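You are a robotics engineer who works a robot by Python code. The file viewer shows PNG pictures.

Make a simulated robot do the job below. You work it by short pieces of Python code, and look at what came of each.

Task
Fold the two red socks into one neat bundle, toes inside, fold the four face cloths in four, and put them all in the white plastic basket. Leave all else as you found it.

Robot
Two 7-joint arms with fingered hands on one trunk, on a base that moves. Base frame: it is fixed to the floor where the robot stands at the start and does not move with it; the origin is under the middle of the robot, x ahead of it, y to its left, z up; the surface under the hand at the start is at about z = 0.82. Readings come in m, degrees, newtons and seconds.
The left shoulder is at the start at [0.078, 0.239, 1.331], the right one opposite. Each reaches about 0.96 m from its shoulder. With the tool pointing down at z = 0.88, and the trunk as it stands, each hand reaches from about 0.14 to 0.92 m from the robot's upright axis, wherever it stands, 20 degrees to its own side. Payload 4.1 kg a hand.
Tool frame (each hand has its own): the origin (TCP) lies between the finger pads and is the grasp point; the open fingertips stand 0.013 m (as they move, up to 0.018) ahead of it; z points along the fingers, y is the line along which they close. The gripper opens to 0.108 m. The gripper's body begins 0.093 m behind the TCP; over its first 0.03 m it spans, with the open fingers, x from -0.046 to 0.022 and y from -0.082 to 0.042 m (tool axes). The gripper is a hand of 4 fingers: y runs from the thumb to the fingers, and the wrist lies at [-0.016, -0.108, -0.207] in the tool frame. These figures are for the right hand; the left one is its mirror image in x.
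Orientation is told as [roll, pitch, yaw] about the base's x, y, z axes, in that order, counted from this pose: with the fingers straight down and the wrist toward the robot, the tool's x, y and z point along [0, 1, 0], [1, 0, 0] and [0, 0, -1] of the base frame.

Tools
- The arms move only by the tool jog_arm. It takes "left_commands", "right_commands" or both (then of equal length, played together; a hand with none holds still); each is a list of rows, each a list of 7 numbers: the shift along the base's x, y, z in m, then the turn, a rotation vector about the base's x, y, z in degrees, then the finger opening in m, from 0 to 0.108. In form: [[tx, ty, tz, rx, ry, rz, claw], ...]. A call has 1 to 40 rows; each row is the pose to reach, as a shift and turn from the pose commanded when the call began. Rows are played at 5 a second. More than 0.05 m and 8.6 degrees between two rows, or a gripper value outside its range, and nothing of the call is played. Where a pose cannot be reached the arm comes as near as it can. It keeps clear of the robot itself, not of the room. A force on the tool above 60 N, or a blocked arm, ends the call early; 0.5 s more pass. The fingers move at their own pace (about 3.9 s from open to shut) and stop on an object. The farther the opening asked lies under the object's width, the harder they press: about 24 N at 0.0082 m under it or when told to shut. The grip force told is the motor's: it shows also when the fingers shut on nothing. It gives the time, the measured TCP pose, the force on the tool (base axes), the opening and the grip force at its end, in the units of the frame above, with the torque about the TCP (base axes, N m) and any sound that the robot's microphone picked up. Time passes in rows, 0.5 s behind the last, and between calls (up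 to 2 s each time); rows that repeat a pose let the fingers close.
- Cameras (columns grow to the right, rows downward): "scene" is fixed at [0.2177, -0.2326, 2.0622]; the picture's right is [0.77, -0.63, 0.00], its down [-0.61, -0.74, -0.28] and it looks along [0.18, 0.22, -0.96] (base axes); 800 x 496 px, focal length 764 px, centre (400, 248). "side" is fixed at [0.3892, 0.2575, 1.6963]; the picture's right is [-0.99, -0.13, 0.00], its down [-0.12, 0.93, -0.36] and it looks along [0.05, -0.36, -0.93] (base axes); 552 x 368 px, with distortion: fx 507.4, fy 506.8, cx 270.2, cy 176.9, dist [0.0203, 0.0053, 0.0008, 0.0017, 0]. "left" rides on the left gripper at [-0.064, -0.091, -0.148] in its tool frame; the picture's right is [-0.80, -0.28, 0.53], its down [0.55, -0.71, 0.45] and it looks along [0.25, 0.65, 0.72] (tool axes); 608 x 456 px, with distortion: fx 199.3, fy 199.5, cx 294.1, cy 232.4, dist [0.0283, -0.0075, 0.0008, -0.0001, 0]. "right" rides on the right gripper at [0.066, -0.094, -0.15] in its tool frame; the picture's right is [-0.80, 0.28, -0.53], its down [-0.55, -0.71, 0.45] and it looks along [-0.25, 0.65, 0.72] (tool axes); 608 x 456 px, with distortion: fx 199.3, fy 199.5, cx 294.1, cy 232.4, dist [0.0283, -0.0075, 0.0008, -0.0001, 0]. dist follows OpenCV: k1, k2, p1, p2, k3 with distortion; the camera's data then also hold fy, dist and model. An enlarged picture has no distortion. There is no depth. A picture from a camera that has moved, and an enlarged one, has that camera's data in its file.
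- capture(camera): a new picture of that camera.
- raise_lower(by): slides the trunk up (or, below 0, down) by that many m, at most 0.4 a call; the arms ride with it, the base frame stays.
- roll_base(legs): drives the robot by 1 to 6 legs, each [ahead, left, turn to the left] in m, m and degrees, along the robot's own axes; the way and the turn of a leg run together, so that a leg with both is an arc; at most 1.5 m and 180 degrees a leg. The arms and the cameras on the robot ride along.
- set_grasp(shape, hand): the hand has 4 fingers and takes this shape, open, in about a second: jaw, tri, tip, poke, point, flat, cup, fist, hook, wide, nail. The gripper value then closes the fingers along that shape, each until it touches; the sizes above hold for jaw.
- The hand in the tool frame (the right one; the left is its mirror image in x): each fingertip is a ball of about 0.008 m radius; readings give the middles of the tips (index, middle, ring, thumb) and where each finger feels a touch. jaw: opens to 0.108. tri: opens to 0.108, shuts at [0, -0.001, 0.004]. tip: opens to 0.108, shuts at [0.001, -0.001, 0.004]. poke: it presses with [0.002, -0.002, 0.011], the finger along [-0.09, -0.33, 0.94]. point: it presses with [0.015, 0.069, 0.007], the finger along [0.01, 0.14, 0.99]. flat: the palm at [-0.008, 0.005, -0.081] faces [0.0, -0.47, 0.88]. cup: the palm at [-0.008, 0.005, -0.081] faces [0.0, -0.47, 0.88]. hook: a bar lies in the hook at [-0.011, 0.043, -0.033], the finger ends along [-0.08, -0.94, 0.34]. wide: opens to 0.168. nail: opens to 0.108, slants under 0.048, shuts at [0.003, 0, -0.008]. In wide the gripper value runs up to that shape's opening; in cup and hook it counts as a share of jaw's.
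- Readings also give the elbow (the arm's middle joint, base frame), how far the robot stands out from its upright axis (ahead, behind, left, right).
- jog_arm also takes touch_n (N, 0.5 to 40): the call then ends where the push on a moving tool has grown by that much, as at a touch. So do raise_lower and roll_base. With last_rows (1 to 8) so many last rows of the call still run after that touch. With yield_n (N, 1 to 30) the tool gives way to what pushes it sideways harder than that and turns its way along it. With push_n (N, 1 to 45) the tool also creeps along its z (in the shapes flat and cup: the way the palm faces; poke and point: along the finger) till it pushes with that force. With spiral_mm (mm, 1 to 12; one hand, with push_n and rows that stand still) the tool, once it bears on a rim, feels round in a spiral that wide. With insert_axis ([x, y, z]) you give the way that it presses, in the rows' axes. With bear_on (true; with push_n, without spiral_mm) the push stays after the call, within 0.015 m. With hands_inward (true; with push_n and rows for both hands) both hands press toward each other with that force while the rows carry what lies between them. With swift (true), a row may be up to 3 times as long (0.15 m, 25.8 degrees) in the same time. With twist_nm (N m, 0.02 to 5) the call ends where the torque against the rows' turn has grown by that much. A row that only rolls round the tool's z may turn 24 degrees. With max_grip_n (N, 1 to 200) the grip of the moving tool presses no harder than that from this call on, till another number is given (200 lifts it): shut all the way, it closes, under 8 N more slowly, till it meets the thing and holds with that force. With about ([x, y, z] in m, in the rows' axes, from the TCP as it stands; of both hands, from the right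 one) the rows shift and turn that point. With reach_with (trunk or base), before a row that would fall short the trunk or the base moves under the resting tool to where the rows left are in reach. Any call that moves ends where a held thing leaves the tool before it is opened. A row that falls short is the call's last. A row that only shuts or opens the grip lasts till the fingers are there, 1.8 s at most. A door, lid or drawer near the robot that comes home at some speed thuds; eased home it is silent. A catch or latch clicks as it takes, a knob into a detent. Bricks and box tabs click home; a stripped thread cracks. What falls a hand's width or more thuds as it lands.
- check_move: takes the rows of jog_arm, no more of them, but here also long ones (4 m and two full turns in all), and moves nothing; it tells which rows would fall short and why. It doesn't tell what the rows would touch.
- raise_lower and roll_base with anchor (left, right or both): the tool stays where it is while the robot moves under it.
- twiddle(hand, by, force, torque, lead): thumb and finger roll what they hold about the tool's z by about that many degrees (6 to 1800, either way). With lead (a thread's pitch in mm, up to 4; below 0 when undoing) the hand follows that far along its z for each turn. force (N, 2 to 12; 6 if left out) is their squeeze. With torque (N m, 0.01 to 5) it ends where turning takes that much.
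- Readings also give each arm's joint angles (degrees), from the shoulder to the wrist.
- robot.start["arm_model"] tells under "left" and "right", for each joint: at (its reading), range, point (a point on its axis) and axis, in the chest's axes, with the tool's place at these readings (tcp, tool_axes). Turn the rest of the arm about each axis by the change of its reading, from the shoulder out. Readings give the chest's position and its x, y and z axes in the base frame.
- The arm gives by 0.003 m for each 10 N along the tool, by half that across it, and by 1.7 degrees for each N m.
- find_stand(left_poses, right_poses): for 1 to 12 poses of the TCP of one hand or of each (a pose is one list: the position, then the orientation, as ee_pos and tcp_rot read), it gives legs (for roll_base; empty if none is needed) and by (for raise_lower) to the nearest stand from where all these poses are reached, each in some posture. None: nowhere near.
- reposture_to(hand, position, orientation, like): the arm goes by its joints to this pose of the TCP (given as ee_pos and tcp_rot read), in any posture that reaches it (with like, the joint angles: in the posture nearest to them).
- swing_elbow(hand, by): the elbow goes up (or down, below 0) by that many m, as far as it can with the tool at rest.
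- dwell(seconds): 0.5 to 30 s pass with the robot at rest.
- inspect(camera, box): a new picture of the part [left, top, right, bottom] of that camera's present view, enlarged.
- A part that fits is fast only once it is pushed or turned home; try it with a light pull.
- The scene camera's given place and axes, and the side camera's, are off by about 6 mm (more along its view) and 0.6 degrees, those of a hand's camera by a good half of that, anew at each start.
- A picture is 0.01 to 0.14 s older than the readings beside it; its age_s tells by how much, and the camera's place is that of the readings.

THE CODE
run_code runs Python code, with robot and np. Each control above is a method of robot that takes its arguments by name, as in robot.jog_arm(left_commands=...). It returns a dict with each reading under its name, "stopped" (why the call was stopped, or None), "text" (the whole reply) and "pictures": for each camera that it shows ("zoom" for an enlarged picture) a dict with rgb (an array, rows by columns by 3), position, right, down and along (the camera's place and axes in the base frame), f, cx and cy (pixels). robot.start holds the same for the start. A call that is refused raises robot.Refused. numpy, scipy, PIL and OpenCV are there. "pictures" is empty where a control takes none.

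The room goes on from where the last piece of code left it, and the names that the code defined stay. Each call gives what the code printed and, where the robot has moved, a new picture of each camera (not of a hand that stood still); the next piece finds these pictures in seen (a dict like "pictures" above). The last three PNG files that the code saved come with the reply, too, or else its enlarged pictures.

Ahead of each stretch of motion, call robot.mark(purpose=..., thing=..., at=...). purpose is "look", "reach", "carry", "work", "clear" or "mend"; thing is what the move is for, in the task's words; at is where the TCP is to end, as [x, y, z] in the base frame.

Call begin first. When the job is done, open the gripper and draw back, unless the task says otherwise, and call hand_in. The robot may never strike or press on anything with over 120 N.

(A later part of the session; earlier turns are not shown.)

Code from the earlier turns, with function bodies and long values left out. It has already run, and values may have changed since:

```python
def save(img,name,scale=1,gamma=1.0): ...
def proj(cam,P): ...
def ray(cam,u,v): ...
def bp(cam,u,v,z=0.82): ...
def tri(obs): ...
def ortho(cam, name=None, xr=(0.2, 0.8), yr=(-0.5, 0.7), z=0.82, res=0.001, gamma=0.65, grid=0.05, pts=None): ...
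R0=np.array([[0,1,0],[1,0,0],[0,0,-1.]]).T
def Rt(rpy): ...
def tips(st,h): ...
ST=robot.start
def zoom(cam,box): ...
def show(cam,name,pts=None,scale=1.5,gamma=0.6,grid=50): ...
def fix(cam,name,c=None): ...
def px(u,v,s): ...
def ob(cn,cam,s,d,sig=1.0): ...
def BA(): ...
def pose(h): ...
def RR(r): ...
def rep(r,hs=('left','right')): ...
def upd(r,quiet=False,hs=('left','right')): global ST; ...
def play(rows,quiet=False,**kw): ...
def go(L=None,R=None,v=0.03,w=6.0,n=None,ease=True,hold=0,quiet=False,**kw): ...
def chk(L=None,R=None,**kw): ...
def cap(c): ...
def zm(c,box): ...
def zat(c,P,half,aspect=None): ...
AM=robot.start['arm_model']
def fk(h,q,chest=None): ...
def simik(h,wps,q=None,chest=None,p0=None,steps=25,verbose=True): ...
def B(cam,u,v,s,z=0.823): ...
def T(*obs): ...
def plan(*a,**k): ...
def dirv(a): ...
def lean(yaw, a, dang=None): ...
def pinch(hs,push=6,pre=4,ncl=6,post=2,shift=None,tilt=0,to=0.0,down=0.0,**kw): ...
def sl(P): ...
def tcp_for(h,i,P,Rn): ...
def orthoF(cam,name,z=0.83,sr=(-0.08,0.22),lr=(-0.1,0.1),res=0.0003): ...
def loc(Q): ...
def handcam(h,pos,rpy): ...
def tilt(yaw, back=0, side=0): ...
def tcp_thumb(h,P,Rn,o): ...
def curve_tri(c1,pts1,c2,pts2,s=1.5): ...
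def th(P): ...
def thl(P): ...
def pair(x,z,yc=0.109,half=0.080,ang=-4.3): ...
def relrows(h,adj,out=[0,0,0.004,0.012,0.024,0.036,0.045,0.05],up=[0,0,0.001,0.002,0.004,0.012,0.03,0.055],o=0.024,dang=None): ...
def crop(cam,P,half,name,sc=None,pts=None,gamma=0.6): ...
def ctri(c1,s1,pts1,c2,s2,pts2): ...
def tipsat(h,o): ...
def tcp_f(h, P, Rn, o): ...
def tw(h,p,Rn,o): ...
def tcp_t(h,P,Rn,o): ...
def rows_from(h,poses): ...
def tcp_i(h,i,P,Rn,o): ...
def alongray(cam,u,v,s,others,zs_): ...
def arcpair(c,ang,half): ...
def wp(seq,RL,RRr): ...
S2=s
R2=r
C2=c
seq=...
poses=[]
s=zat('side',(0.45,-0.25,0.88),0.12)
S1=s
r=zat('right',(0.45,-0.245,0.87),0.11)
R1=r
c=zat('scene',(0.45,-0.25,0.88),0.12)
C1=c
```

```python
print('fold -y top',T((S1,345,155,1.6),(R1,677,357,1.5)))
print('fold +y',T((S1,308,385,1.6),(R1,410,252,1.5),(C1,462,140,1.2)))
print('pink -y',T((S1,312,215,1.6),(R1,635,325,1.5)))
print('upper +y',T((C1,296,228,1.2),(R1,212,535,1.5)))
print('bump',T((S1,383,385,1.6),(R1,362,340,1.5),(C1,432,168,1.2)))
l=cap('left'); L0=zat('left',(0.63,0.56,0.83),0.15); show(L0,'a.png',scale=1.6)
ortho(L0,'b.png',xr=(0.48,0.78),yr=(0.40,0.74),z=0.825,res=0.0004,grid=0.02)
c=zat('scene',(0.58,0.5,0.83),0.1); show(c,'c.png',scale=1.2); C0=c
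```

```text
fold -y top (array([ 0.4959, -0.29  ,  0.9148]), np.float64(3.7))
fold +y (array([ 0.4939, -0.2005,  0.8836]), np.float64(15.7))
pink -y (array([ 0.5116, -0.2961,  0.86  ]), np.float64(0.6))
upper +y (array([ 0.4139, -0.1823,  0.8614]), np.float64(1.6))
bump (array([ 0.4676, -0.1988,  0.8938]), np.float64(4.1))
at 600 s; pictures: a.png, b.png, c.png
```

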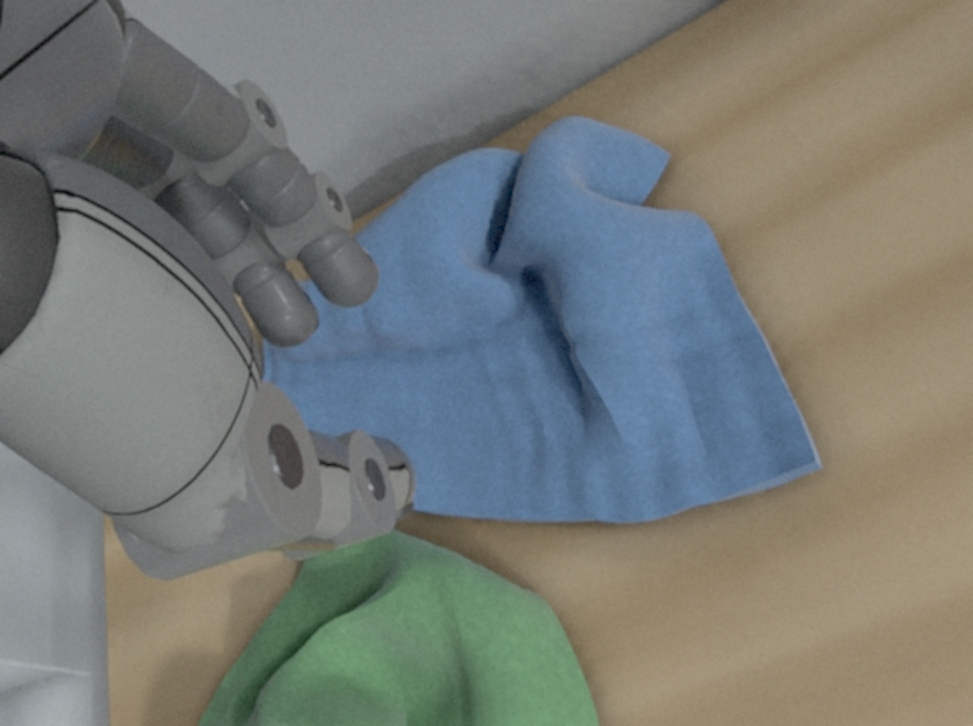

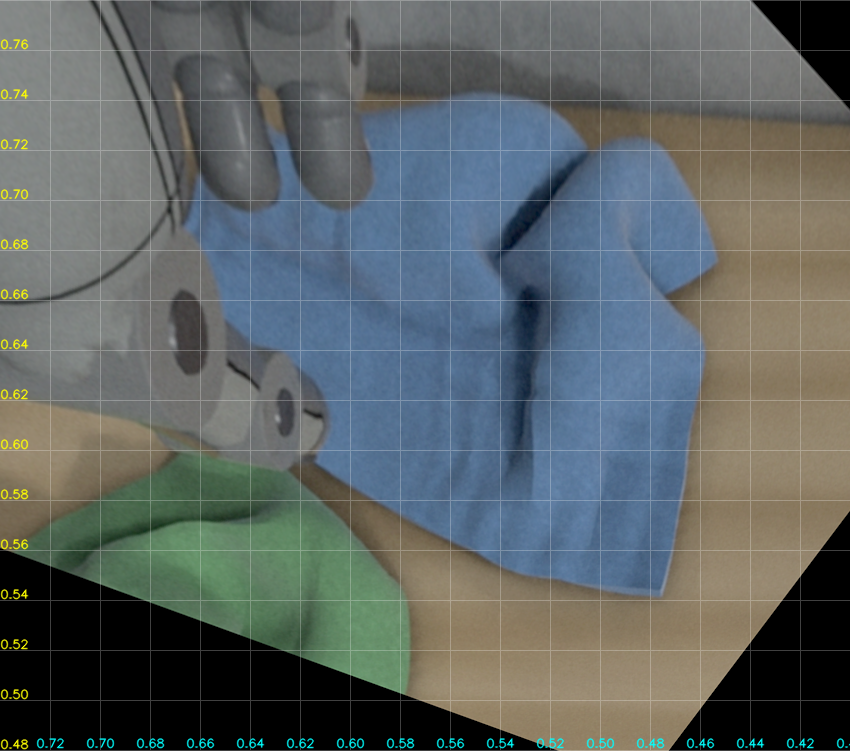

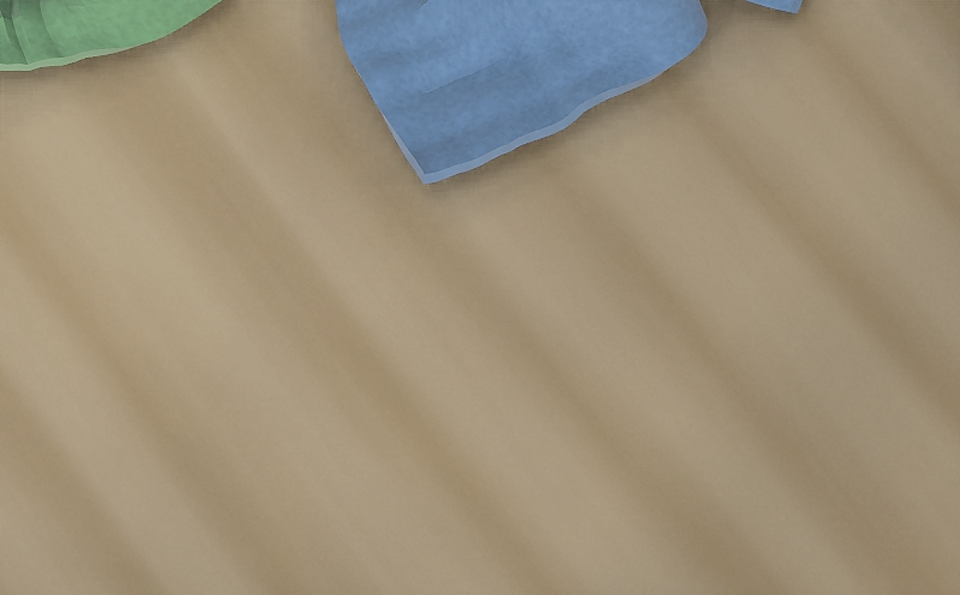

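```python
P,e=T((L0,819,464,1.6),(C0,425,178,1.2)); print(P,e, B(C0,425,178,1.2,0.824), B(L0,819,464,1.6,0.824))
print(ST['left_joint angles'], AM['left']['range'])
cor=B(C0,425,178,1.2,0.824)
for yaw in (22,30,37):
    Rn=lean(yaw,-6); th=np.r_[cor[:2]+0.009*dirv(37)[:2],0.8275]
    p=tcp_t('left',th,Rn,0.032)
    simik('left',[(p+[0,0,0.05],Rn),(p,Rn),((0.54,0.42,1.05),lean(-30,0)),((0.535,0.325,1.22),tilt(-100,2,-6))])
    print((p+tipsat('left',0.032)@(Rn.as_matrix()@R0).T).round(3).tolist())
simik('right',[((0.535,-0.02,1.06),tilt(10,0,-40)),((0.54,0.155,1.03),tilt(20,0,-66))])
```

```text
[0.5403 0.4759 0.832 ] 0.7 [0.5421 0.4804 0.824 ] [0.543  0.4757 0.824 ]
[35.6, 90.1, -82.7, 99.9, 11.1, -14.0, 88.9] [[-66.0, 170.0], [-23.0, 147.0], [-147.0, 147.0], [2.0, 144.0], [-164.0, 164.0], [-115.0, 115.0], [-172.0, 172.0]]
left [0.573 0.493 0.883] err 0.000 q [ 25.  68. -72.  92.  -1. -41. 108.] elbow [0.198 0.577 1.273] wrist [0.447 0.46  1.077]
left [0.573 0.493 0.833] err 0.000 q [ 23.  62. -72.  82.  -6. -37. 110.] elbow [0.199 0.557 1.235] wrist [0.447 0.46  1.027]
left [0.54 0.42 1.05] err 0.000 q [  71.   90. -117.  113.   23.   -7.   64.] elbow [0.218 0.595 1.477] wrist [0.454 0.488 1.257]
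left [0.535 0.325 1.22 ] err 0.000 q [ 116.   80. -145.  100.  -16.   49.   64.] elbow [0.275 0.53  1.598] wrist [0.547 0.425 1.431]
[[0.598, 0.494, 0.832], [0.592, 0.511, 0.832], [0.585, 0.527, 0.834], [0.549, 0.486, 0.828]]
left [0.572 0.496 0.883] err 0.000 q [ 26.  67. -73.  93.   2. -48. 112.] elbow [0.204 0.573 1.27 ] wrist [0.451 0.446 1.077]
left [0.572 0.496 0.833] err 0.000 q [ 24.  62. -73.  84.  -3. -44. 114.] elbow [0.207 0.554 1.234] wrist [0.451 0.446 1.027]
left [0.54 0.42 1.05] err 0.000 q [  70.   90. -116.  114.   25.   -7.   61.] elbow [0.217 0.596 1.476] wrist [0.454 0.488 1.257]
left [0.535 0.325 1.22 ] err 0.000 q [ 116.   80. -145.  100.  -16.   49.   64.] elbow [0.275 0.53  1.598] wrist [0.547 0.425 1.431]
[[0.597, 0.501, 0.832], [0.588, 0.517, 0.832], [0.579, 0.532, 0.834], [0.549, 0.486, 0.828]]
left [0.57  0.499 0.883] err 0.000 q [ 27.  66. -74.  94.   5. -55. 115.] elbow [0.211 0.569 1.266] wrist [0.457 0.434 1.077]
left [0.57  0.499 0.833] err 0.000 q [ 25.  61. -74.  85.   1. -50. 117.] elbow [0.214 0.549 1.232] wrist [0.457 0.434 1.027]
left [0.54 0.42 1.05] err 0.000 q [  70.   90. -115.  114.   27.   -8.   60.] elbow [0.216 0.596 1.475] wrist [0.454 0.488 1.257]
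left [0.535 0.325 1.22 ] err 0.000 q [ 116.   80. -145.  100.  -16.   49.   64.] elbow [0.275 0.53  1.598] wrist [0.547 0.425 1.431]
[[0.595, 0.507, 0.832], [0.584, 0.521, 0.832], [0.573, 0.535, 0.834], [0.549, 0.486, 0.828]]
right [ 0.535 -0.02   1.06 ] err 0.000 q [ 56.  55. -93. 118.  -0. -31. 129.] elbow [ 0.355 -0.488  1.312] wrist [ 0.454 -0.182  1.208]
right [0.54  0.155 1.03 ] err 0.000 q [ 43.  28. -79.  89.  -3.  -3. 128.] elbow [ 0.349 -0.357  1.168] wrist [ 0.505 -0.066  1.099]
at 600 s; pictures: none, as the robot has not moved
```

```python
Rn=lean(33,-6); th=np.array([0.5485,0.4835,0.8275]); p=tcp_t('left',th,Rn,0.032); print(p)
robot.mark(purpose='reach',thing='blue face cloth',at=p.round(3).tolist())
go(L=[(p+[-0.003,0.004,0.045],Rn,0.032),(p,Rn,0.032)],R=[((0.535,-0.02,1.06),tilt(10,0,-40),0.026),((0.54,0.155,1.03),tilt(20,0,-66),0.026)],v=0.03,w=5.5)
print(tips(ST,'left').round(3))
l=zat('left',(0.56,0.49,0.83),0.06); show(l,'a.png',scale=1.4)
c=zat('scene',(0.45,-0.25,0.88),0.12); show(c,'c.png',scale=1.2); C1=c
```

```text
[0.5702 0.4952 0.8328]
t 603.3 stopped: None
  left [0.5703, 0.4953, 0.8362] [0.0, -5.8, 32.6] F [-1.1, -0.4, 11.9] w 0.0325 g 0.1 q [24.1, 61.7, -73.2, 85.4, -1.3, -47.3, 114.7]
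  right [0.5395, 0.1556, 1.0302] [66.3, -0.1, 19.9] F [-2.7, -0.4, 0.7] w 0.0259 g 0.1 q [42.2, 27.8, -78.2, 89.3, -3.9, -3.0, 127.8]
  | left joints allow a turn about the tool's z of: [130.0, -140.0]
  | right joints allow a turn about the tool's z of: [170.0, -100.0]
[[0.595 0.5   0.834]
 [0.585 0.516 0.834]
 [0.575 0.531 0.84 ]
 [0.549 0.485 0.831]]
at 603 s; pictures: scene, right, left, side, a.png, c.png
```

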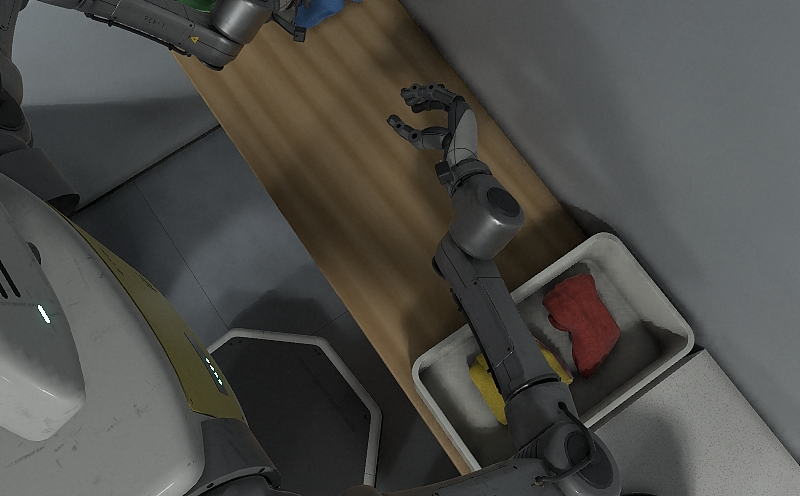

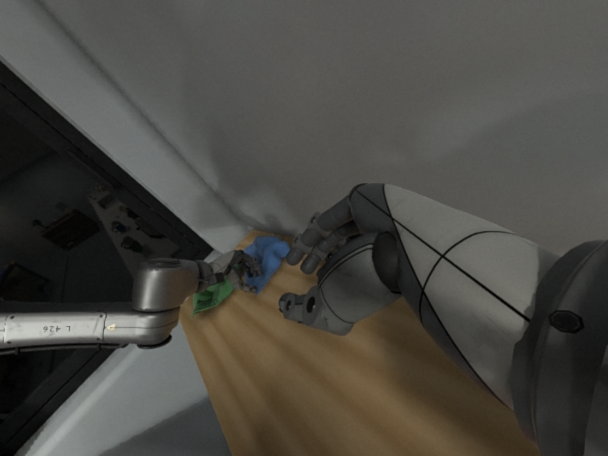

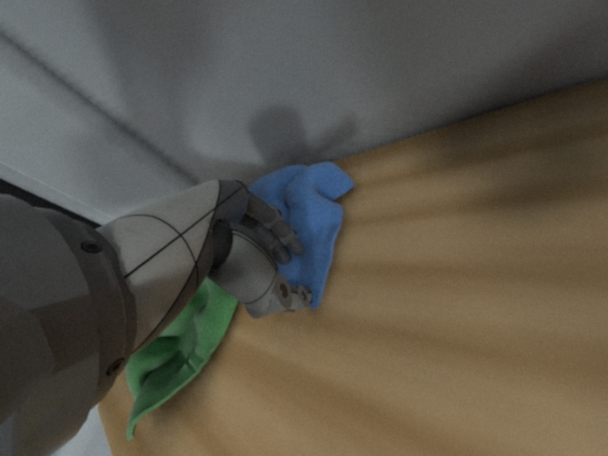

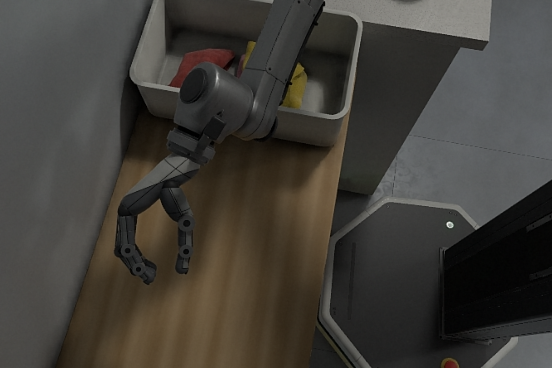

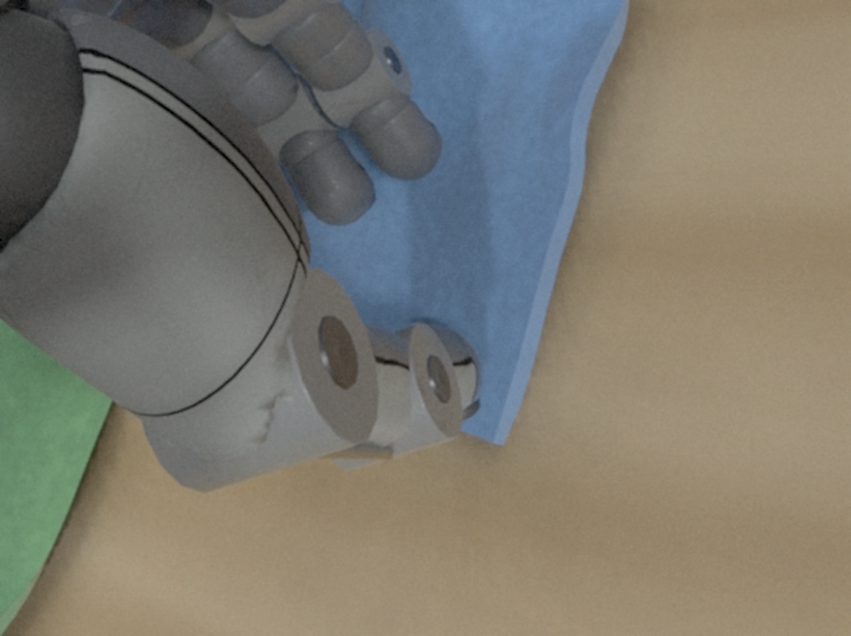

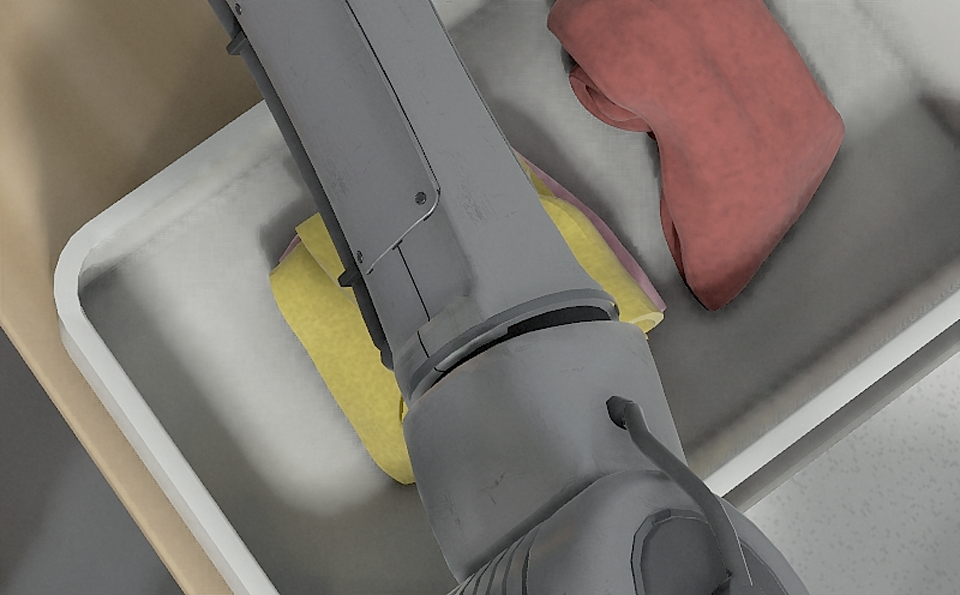

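```python
robot.mark(purpose='work',thing='blue face cloth',at=[0.570,0.495,0.835])
pinch(['left'],push=7,pre=1,ncl=7,post=3)
print(ST['left_gripper'] if 'left_gripper' in ST else [k for k in ST if k.startswith('left')])
l=zat('left',(0.56,0.49,0.83),0.06); show(l,'a.png',scale=1.4)
```

```text
t 607.4 stopped: None
  left [0.5704, 0.4966, 0.8327] [-0.1, -6.2, 32.7] F [0.3, 1.6, 7.0] w 0.0024 g 24.0 q [23.5, 61.3, -72.6, 84.6, -2.4, -47.0, 115.2]
  | left_mean force: [-0.34, -0.59, 6.04]
  | right_mean force: [-2.35, 0.02, 0.26]
  | left joints allow a turn about the tool's z of: [130.0, -140.0]
['left_ee_pos', 'left_tcp_rot', 'left_force', 'left_ft_torque', 'left_width', 'left_finger_force', 'left_shape', 'left_fingertips', 'left_joint angles', 'left_elbow', "left joints allow a turn about the tool's z of", 'left_mean force', 'left_touch']
at 607 s; pictures: scene, left, side, a.png
```

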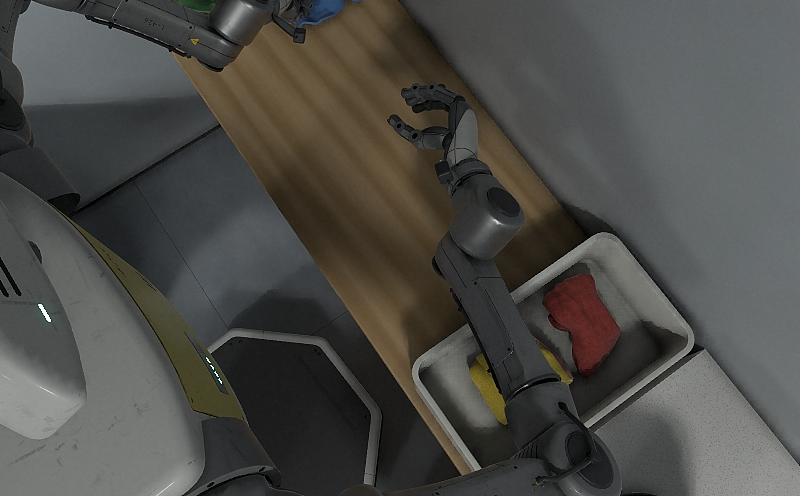

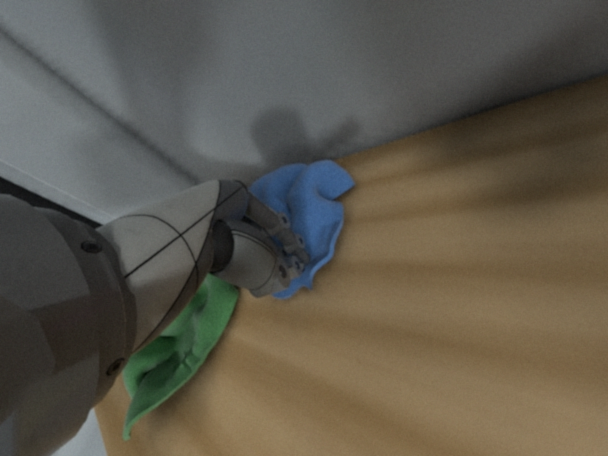

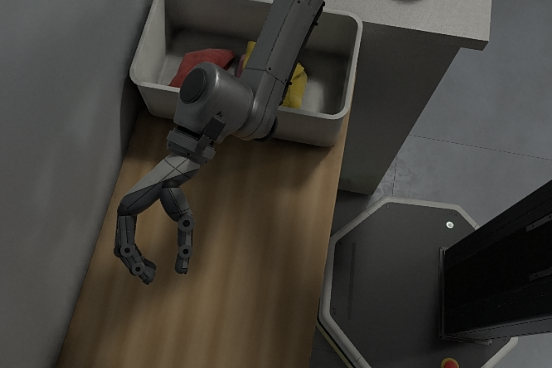

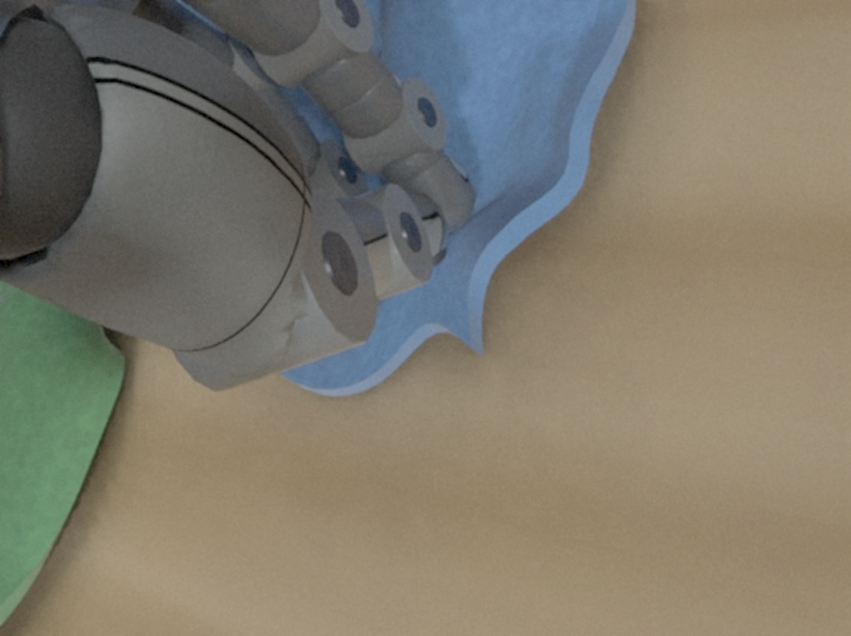

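```python
print(ST['left_touch'])
robot.mark(purpose='carry',thing='blue face cloth',at=[0.535,0.325,1.22])
go(L=[((0.572,0.497,0.86),lean(32,-6),0),((0.575,0.495,0.92),lean(22,-4),0)],v=0.02)
l=zat('left',(0.58,0.50,0.88),0.09); show(l,'a.png',scale=1.4)
```

```text
[None, None, None, [-0.0014, -0.0269, 0.012]]
t 608.2 stopped: stopped in row 2 (left hand): the held thing left the tool; the commanded pose is now the measured one
  left [0.5704, 0.4954, 0.8392] [-0.1, -6.0, 32.7] F [-1.7, 0.2, 0.8] w 0.0 g 23.6 q [23.6, 62.1, -72.5, 86.3, -1.6, -47.8, 114.6]
  | left joints allow a turn about the tool's z of: [140.0, -150.0]
  | stopped in row 2 (left hand): the held thing left the tool; the commanded pose is now the measured one
at 608 s; pictures: scene, left, side, a.png
```

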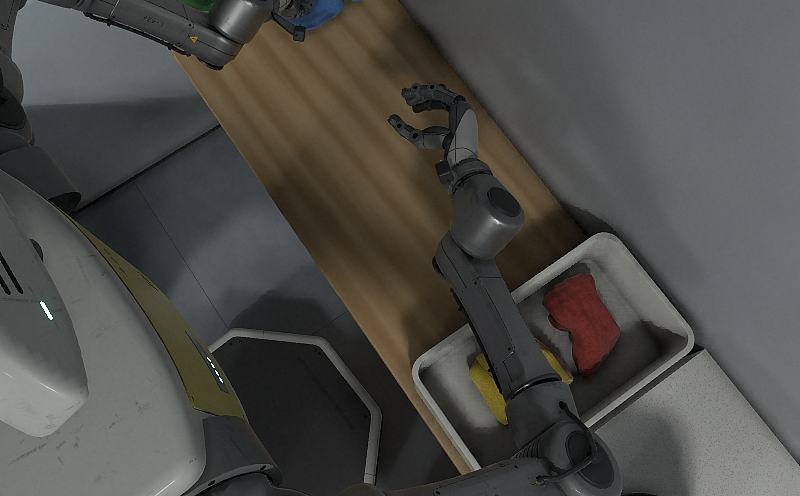

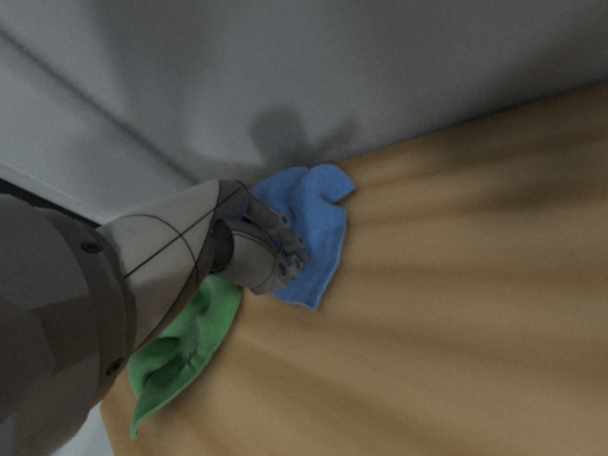

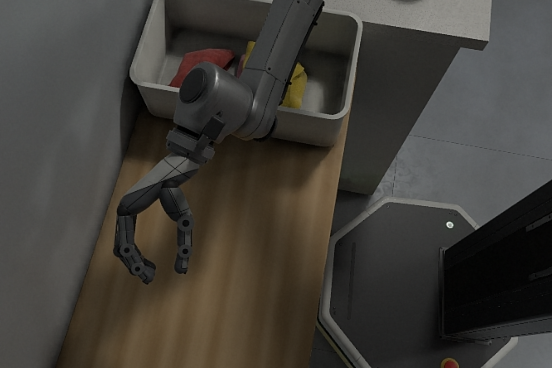

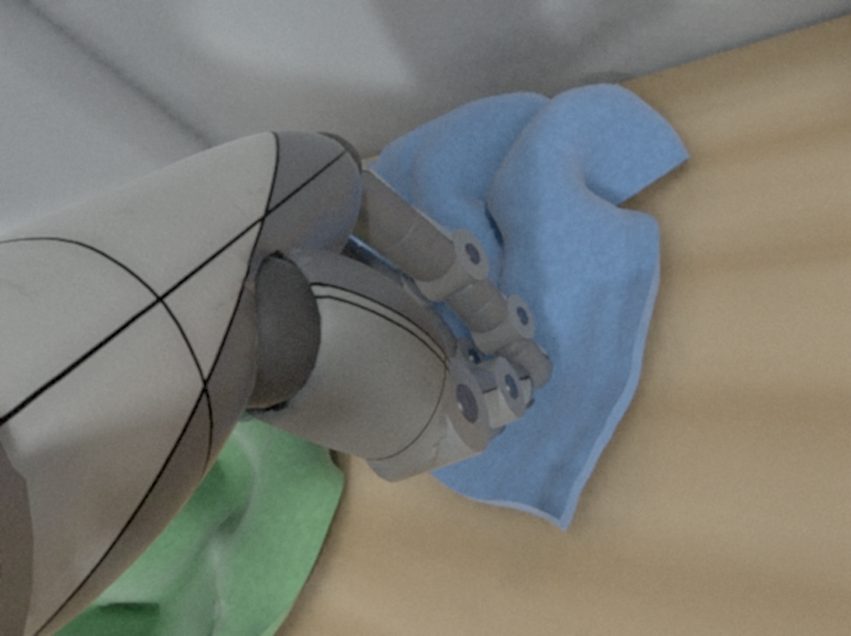

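```python
cor=B(l,565,524,1.4,0.828); print(cor)
Rn=lean(33,-1.5); th=np.r_[cor[:2]+0.010*dirv(37)[:2],0.8295]; p=tcp_t('left',th,Rn,0.042)
print(p,(p+tipsat('left',0.042)@(Rn.as_matrix()@R0).T).round(4).tolist())
robot.mark(purpose='mend',thing='blue face cloth',at=p.round(3).tolist())
p0=pose('left')[0]
poses=[(p0+[0,0,0.006],lean(33,-5),0.012),(p0+[0,0,0.012],lean(33,-4),0.020),(p+[0,0,0.018],lean(33,-3),0.028),(p+[0,0,0.018],Rn,0.035),(p+[0,0,0.016],Rn,0.042),(p+[0,0,0.012],Rn,0.042),(p+[0,0,0.006],Rn,0.042),(p,Rn,0.042)]
play({'left':rows_from('left',poses)})
print(tips(ST,'left').round(3),ST['left_touch'])
l=zat('left',(0.56,0.49,0.83),0.06); show(l,'a.png',scale=1.4)
```

```text
[0.5409 0.4743 0.828 ]
[0.575 0.495 0.833] [[0.604, 0.5037, 0.83], [0.5942, 0.5188, 0.83], [0.5846, 0.5334, 0.8327], [0.5488, 0.4804, 0.8295]]
t 610.3 stopped: None
  left [0.5751, 0.4949, 0.8351] [0.1, -1.6, 32.9] F [1.1, -1.3, 5.0] w 0.0413 g 0.1 q [26.0, 61.8, -73.3, 84.9, 6.7, -45.9, 109.3]
  | left joints allow a turn about the tool's z of: [110.0, -130.0]
[[0.603 0.504 0.83 ]
 [0.594 0.517 0.832]
 [0.584 0.534 0.836]
 [0.55  0.481 0.831]] [None, None, None, [-0.0014, -0.0269, 0.012]]
at 610 s; pictures: scene, left, side, a.png
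```

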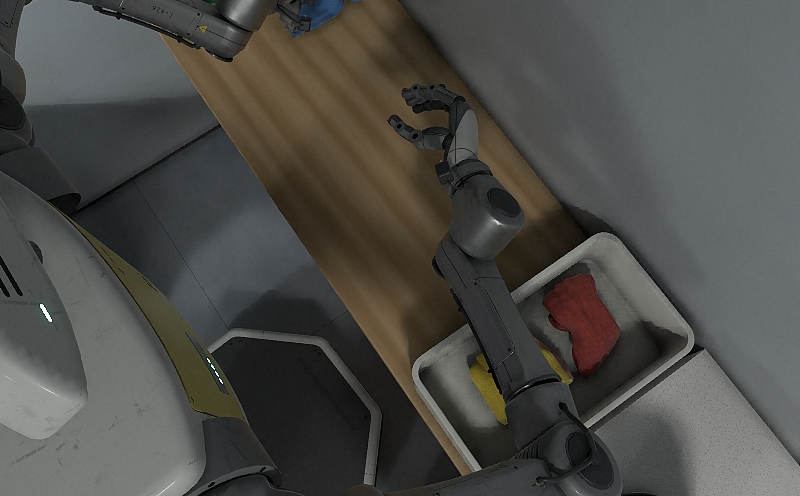

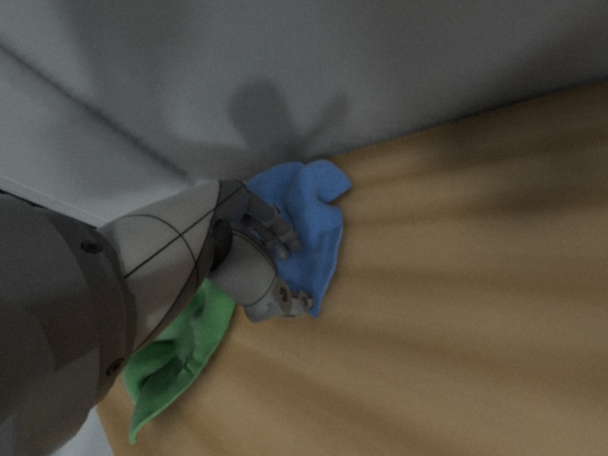

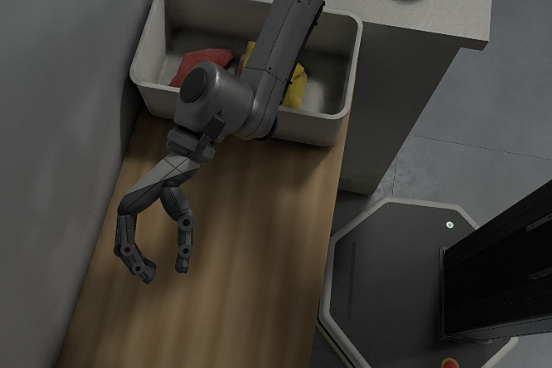

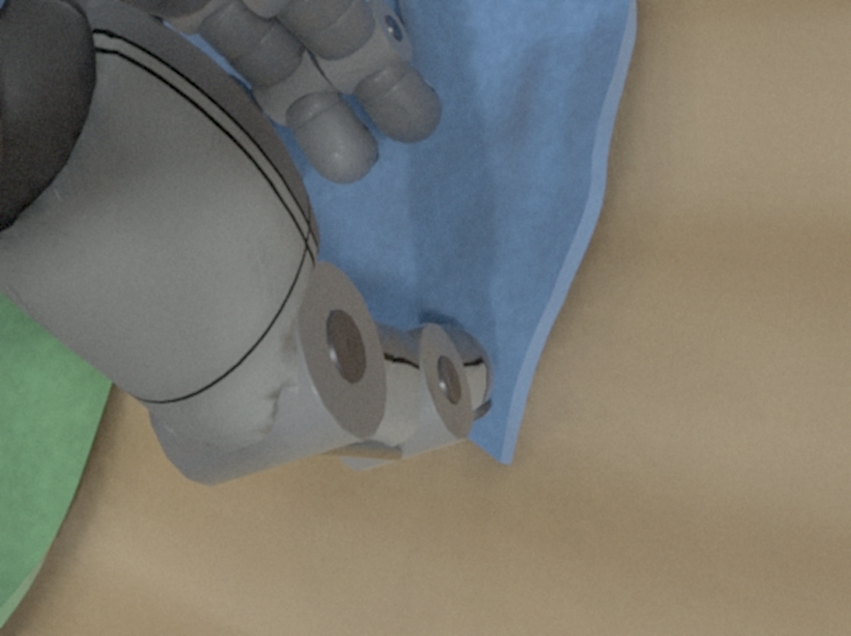

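```python
ST.pop('left_touch',None); ST.pop('right_touch',None)
pinch(['left'],push=8,pre=1,ncl=10,post=2,tilt=-1)
print(tips(ST,'left').round(3),ST.get('left_touch'))
l=zat('left',(0.56,0.49,0.83),0.06); show(l,'a.png',scale=1.4)
```

```text
t 613.4 stopped: None
  left [0.5761, 0.4946, 0.8339] [-0.3, -2.4, 32.9] F [0.1, -1.5, 8.1] w 0.0059 g 24.6 q [25.3, 61.4, -72.6, 84.5, 4.9, -45.6, 110.2]
  | left_mean force: [-0.28, -0.49, 8.55]
  | right_mean force: [-3.1, -0.57, 0.13]
  | left joints allow a turn about the tool's z of: [120.0, -130.0]
[[0.589 0.493 0.831]
 [0.579 0.507 0.831]
 [0.566 0.521 0.833]
 [0.574 0.491 0.834]] None
at 614 s; pictures: scene, left, side, a.png
```

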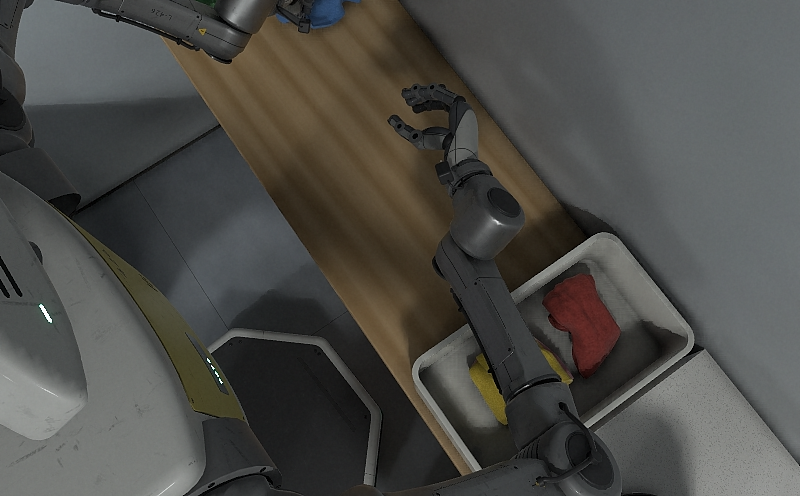

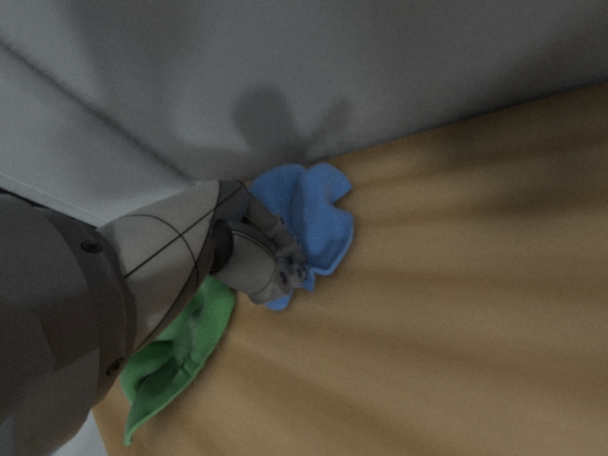

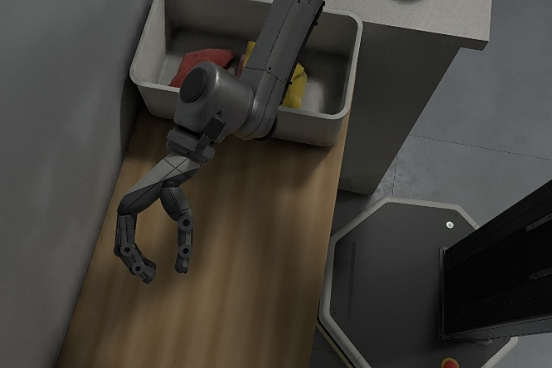

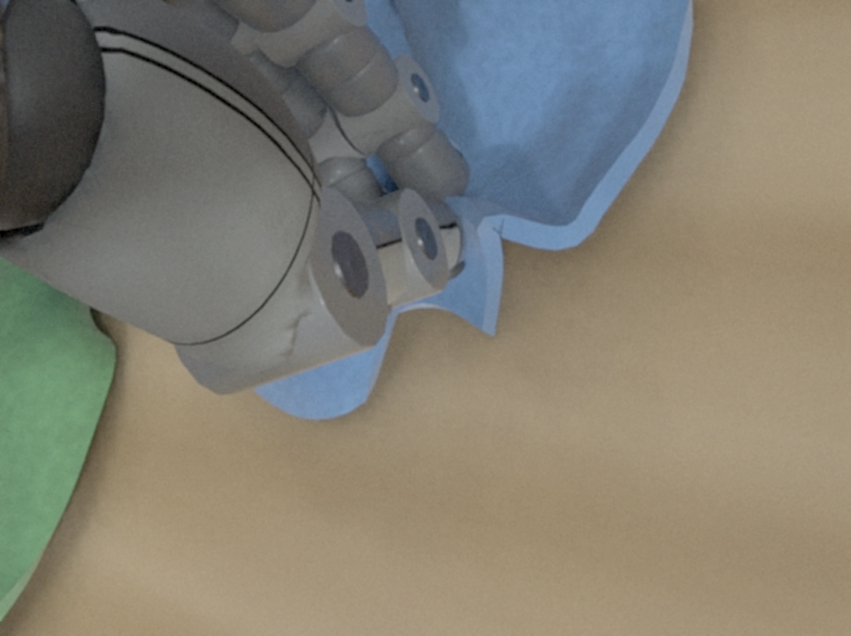

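```python
robot.mark(purpose='carry',thing='blue face cloth',at=[0.535,0.325,1.22])
go(L=[((0.578,0.495,0.87),lean(31,-3),0),((0.575,0.485,1.0),lean(0,0),0),((0.555,0.42,1.16),tilt(-50,2,-4),0),((0.535,0.325,1.22),tilt(-90,2,-6),0)],v=0.026,w=6)
r=zat('right',(0.535,0.325,1.05),0.2); show(r,'a.png',scale=1.5); R1=r
c=zat('scene',(0.535,0.325,1.0),0.16); show(c,'b.png',scale=1.2); C1=c
l=cap('left'); show(l,'c.png',scale=1.5); L1=l
```

```text
t 615.8 stopped: stopped in row 9 (left hand): the held thing left the tool; the commanded pose is now the measured one
  left [0.5739, 0.4847, 1.0058] [0.2, -0.2, -2.4] F [0.1, -0.2, 0.3] w 0.0 g 9.6 q [39.5, 85.8, -80.9, 106.5, 23.4, -25.1, 76.3]
  | left joints allow a turn about the tool's z of: [20.0, -140.0]
  | stopped in row 9 (left hand): the held thing left the tool; the commanded pose is now the measured one
at 616 s; pictures: scene, left, side, a.png, b.png, c.png
```

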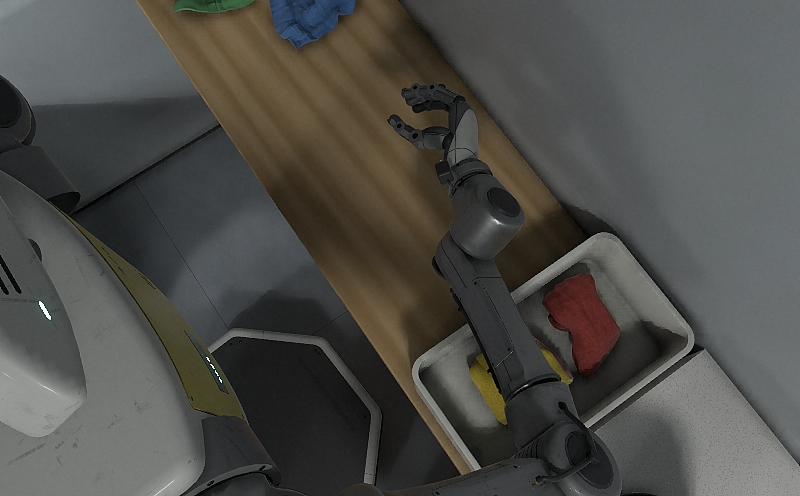

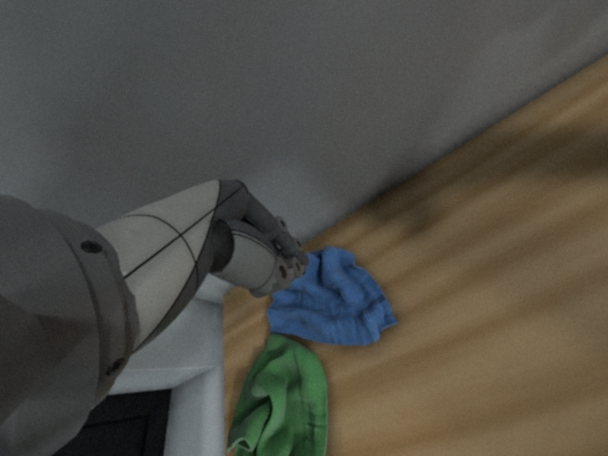

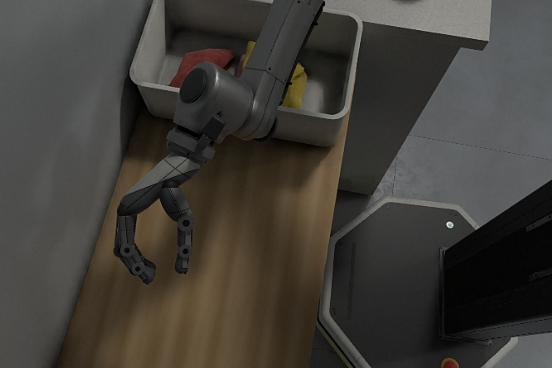

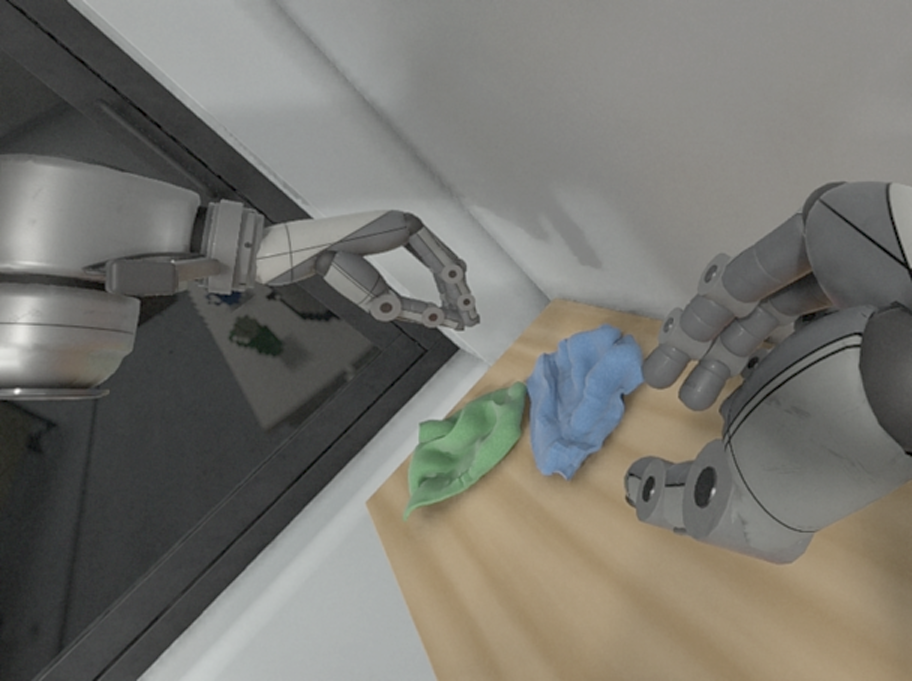

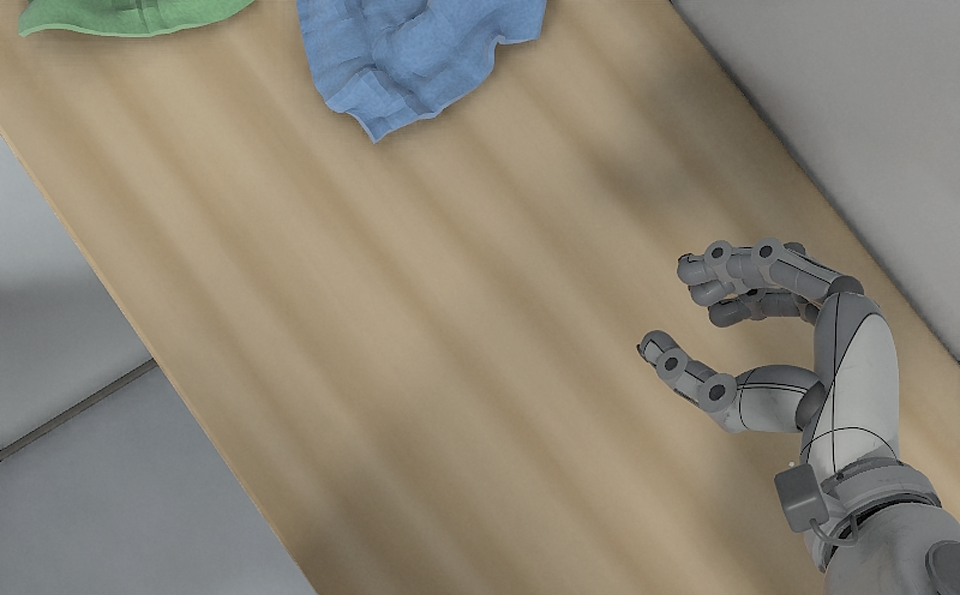

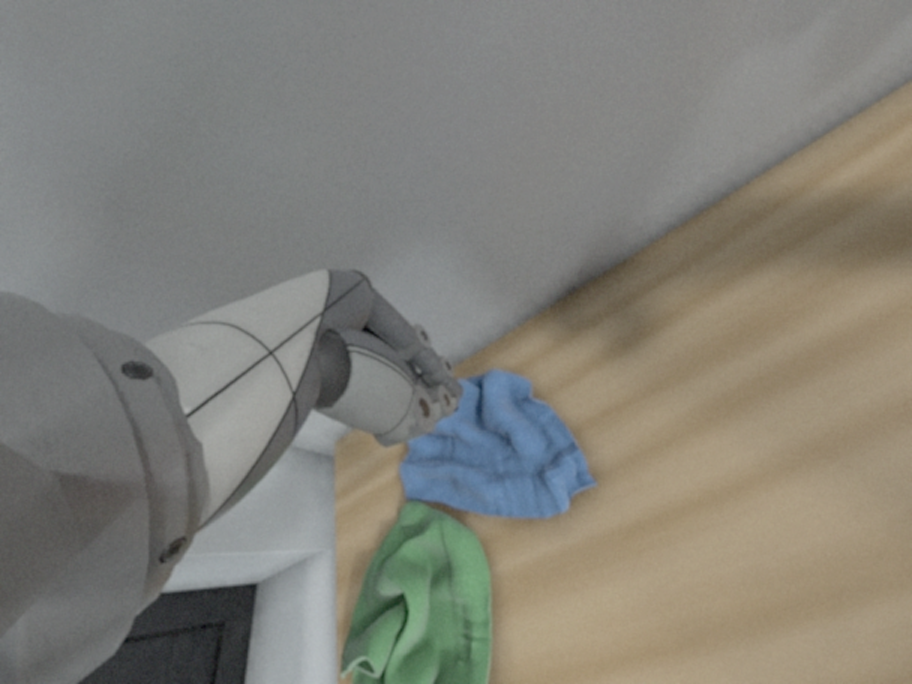

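```python
L0=zat('left',(0.61,0.54,0.83),0.13); show(L0,'a.png',scale=1.6)
ortho(L0,'b.png',xr=(0.48,0.78),yr=(0.40,0.74),z=0.825,res=0.0004,grid=0.02)
c=zat('scene',(0.58,0.48,0.83),0.07); show(c,'c.png',scale=1.2); C0=c
```

```text
at 616 s; pictures: a.png, b.png, c.png
```

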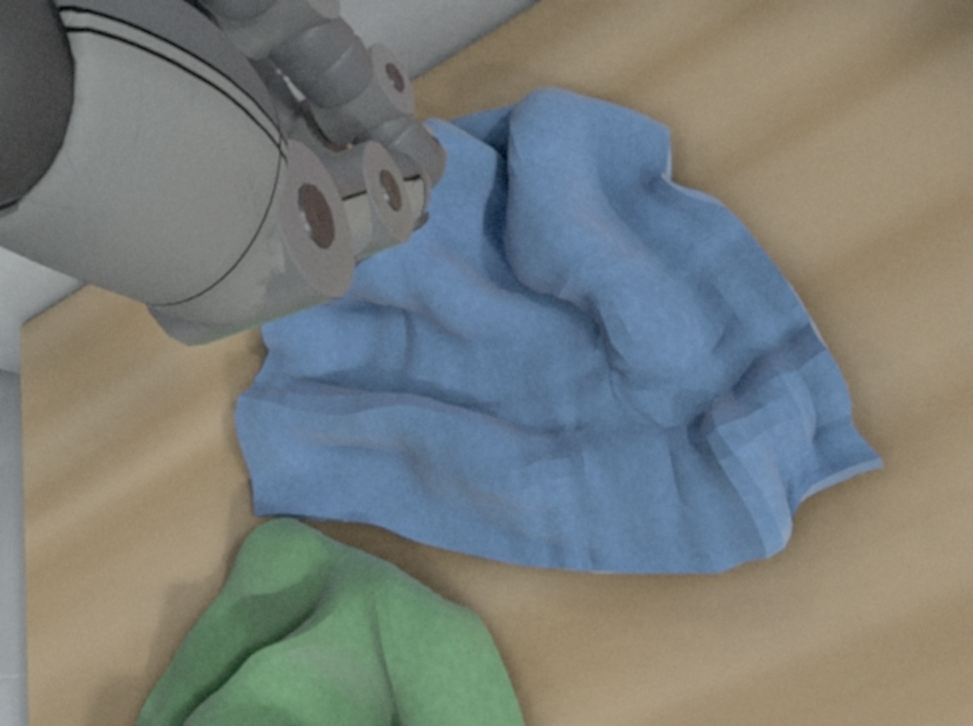

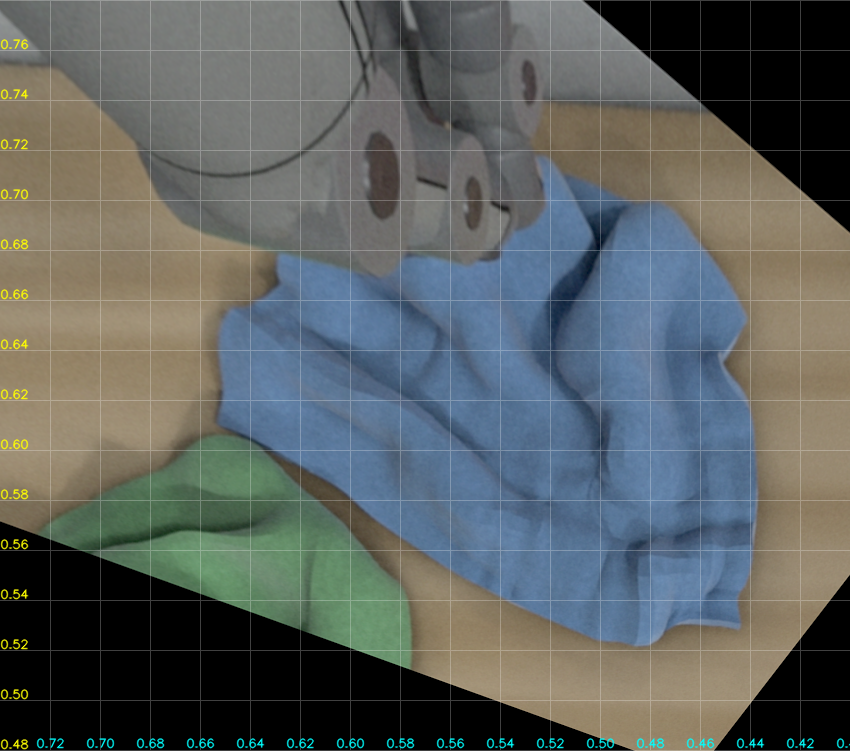

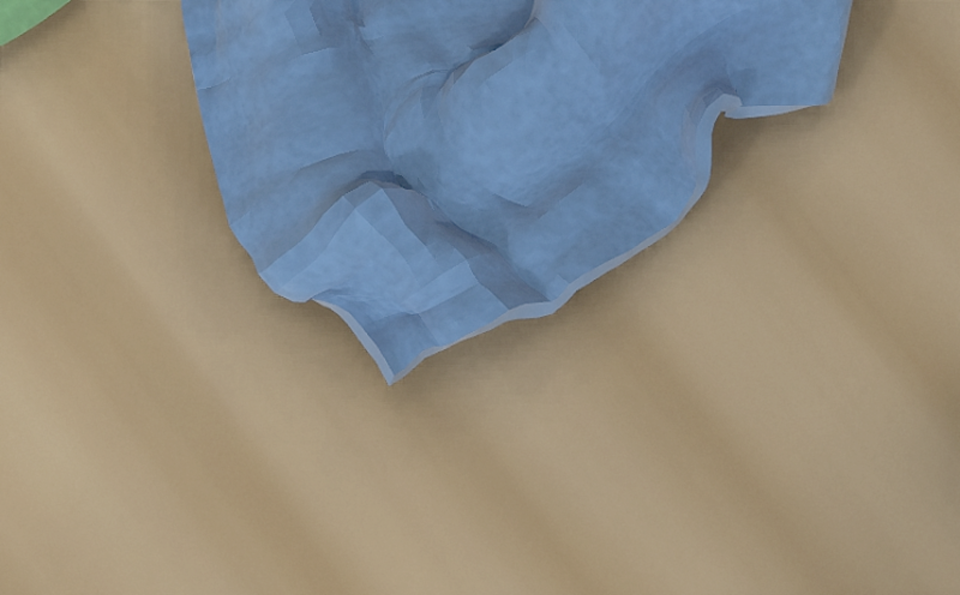

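```python
cor,e=T((L0,881,461,1.6),(C0,391,378,1.2)); print(cor,e)
print(T((L0,712,418,1.6),(C0,380,180,1.2)))
o=0.058
Rn=lean(36,-2); th=np.r_[cor[:2]+0.012*dirv(42)[:2],0.8295]; p=tcp_t('left',th,Rn,o)
print(p,(p+tipsat('left',o)@(Rn.as_matrix()@R0).T).round(4).tolist())
robot.mark(purpose='mend',thing='blue face cloth',at=p.round(3).tolist())
go(L=[(p+[0,0,0.06],Rn,o),(p,Rn,o)],n=14)
print(tips(ST,'left').round(3))
l=zat('left',(0.56,0.47,0.83),0.07); show(l,'a.png',scale=1.4)
```

```text
[0.5276 0.4439 0.8322] 3.1
(array([0.5518, 0.4752, 0.8534]), np.float64(4.9))
[0.5683 0.4726 0.8335] [[0.6033, 0.4875, 0.8311], [0.5927, 0.5021, 0.8311], [0.5824, 0.5162, 0.8338], [0.5365, 0.4519, 0.8295]]
t 619.1 stopped: None
  left [0.5679, 0.4725, 0.8357] [0.3, -2.1, 36.0] F [-0.5, 1.9, 6.8] w 0.056 g 0.3 q [26.3, 60.6, -74.4, 88.1, 5.8, -52.3, 113.1]
  | left joints allow a turn about the tool's z of: [130.0, -140.0]
[[0.602 0.486 0.834]
 [0.592 0.501 0.833]
 [0.582 0.516 0.837]
 [0.536 0.454 0.832]]
at 619 s; pictures: scene, left, side, a.png
```

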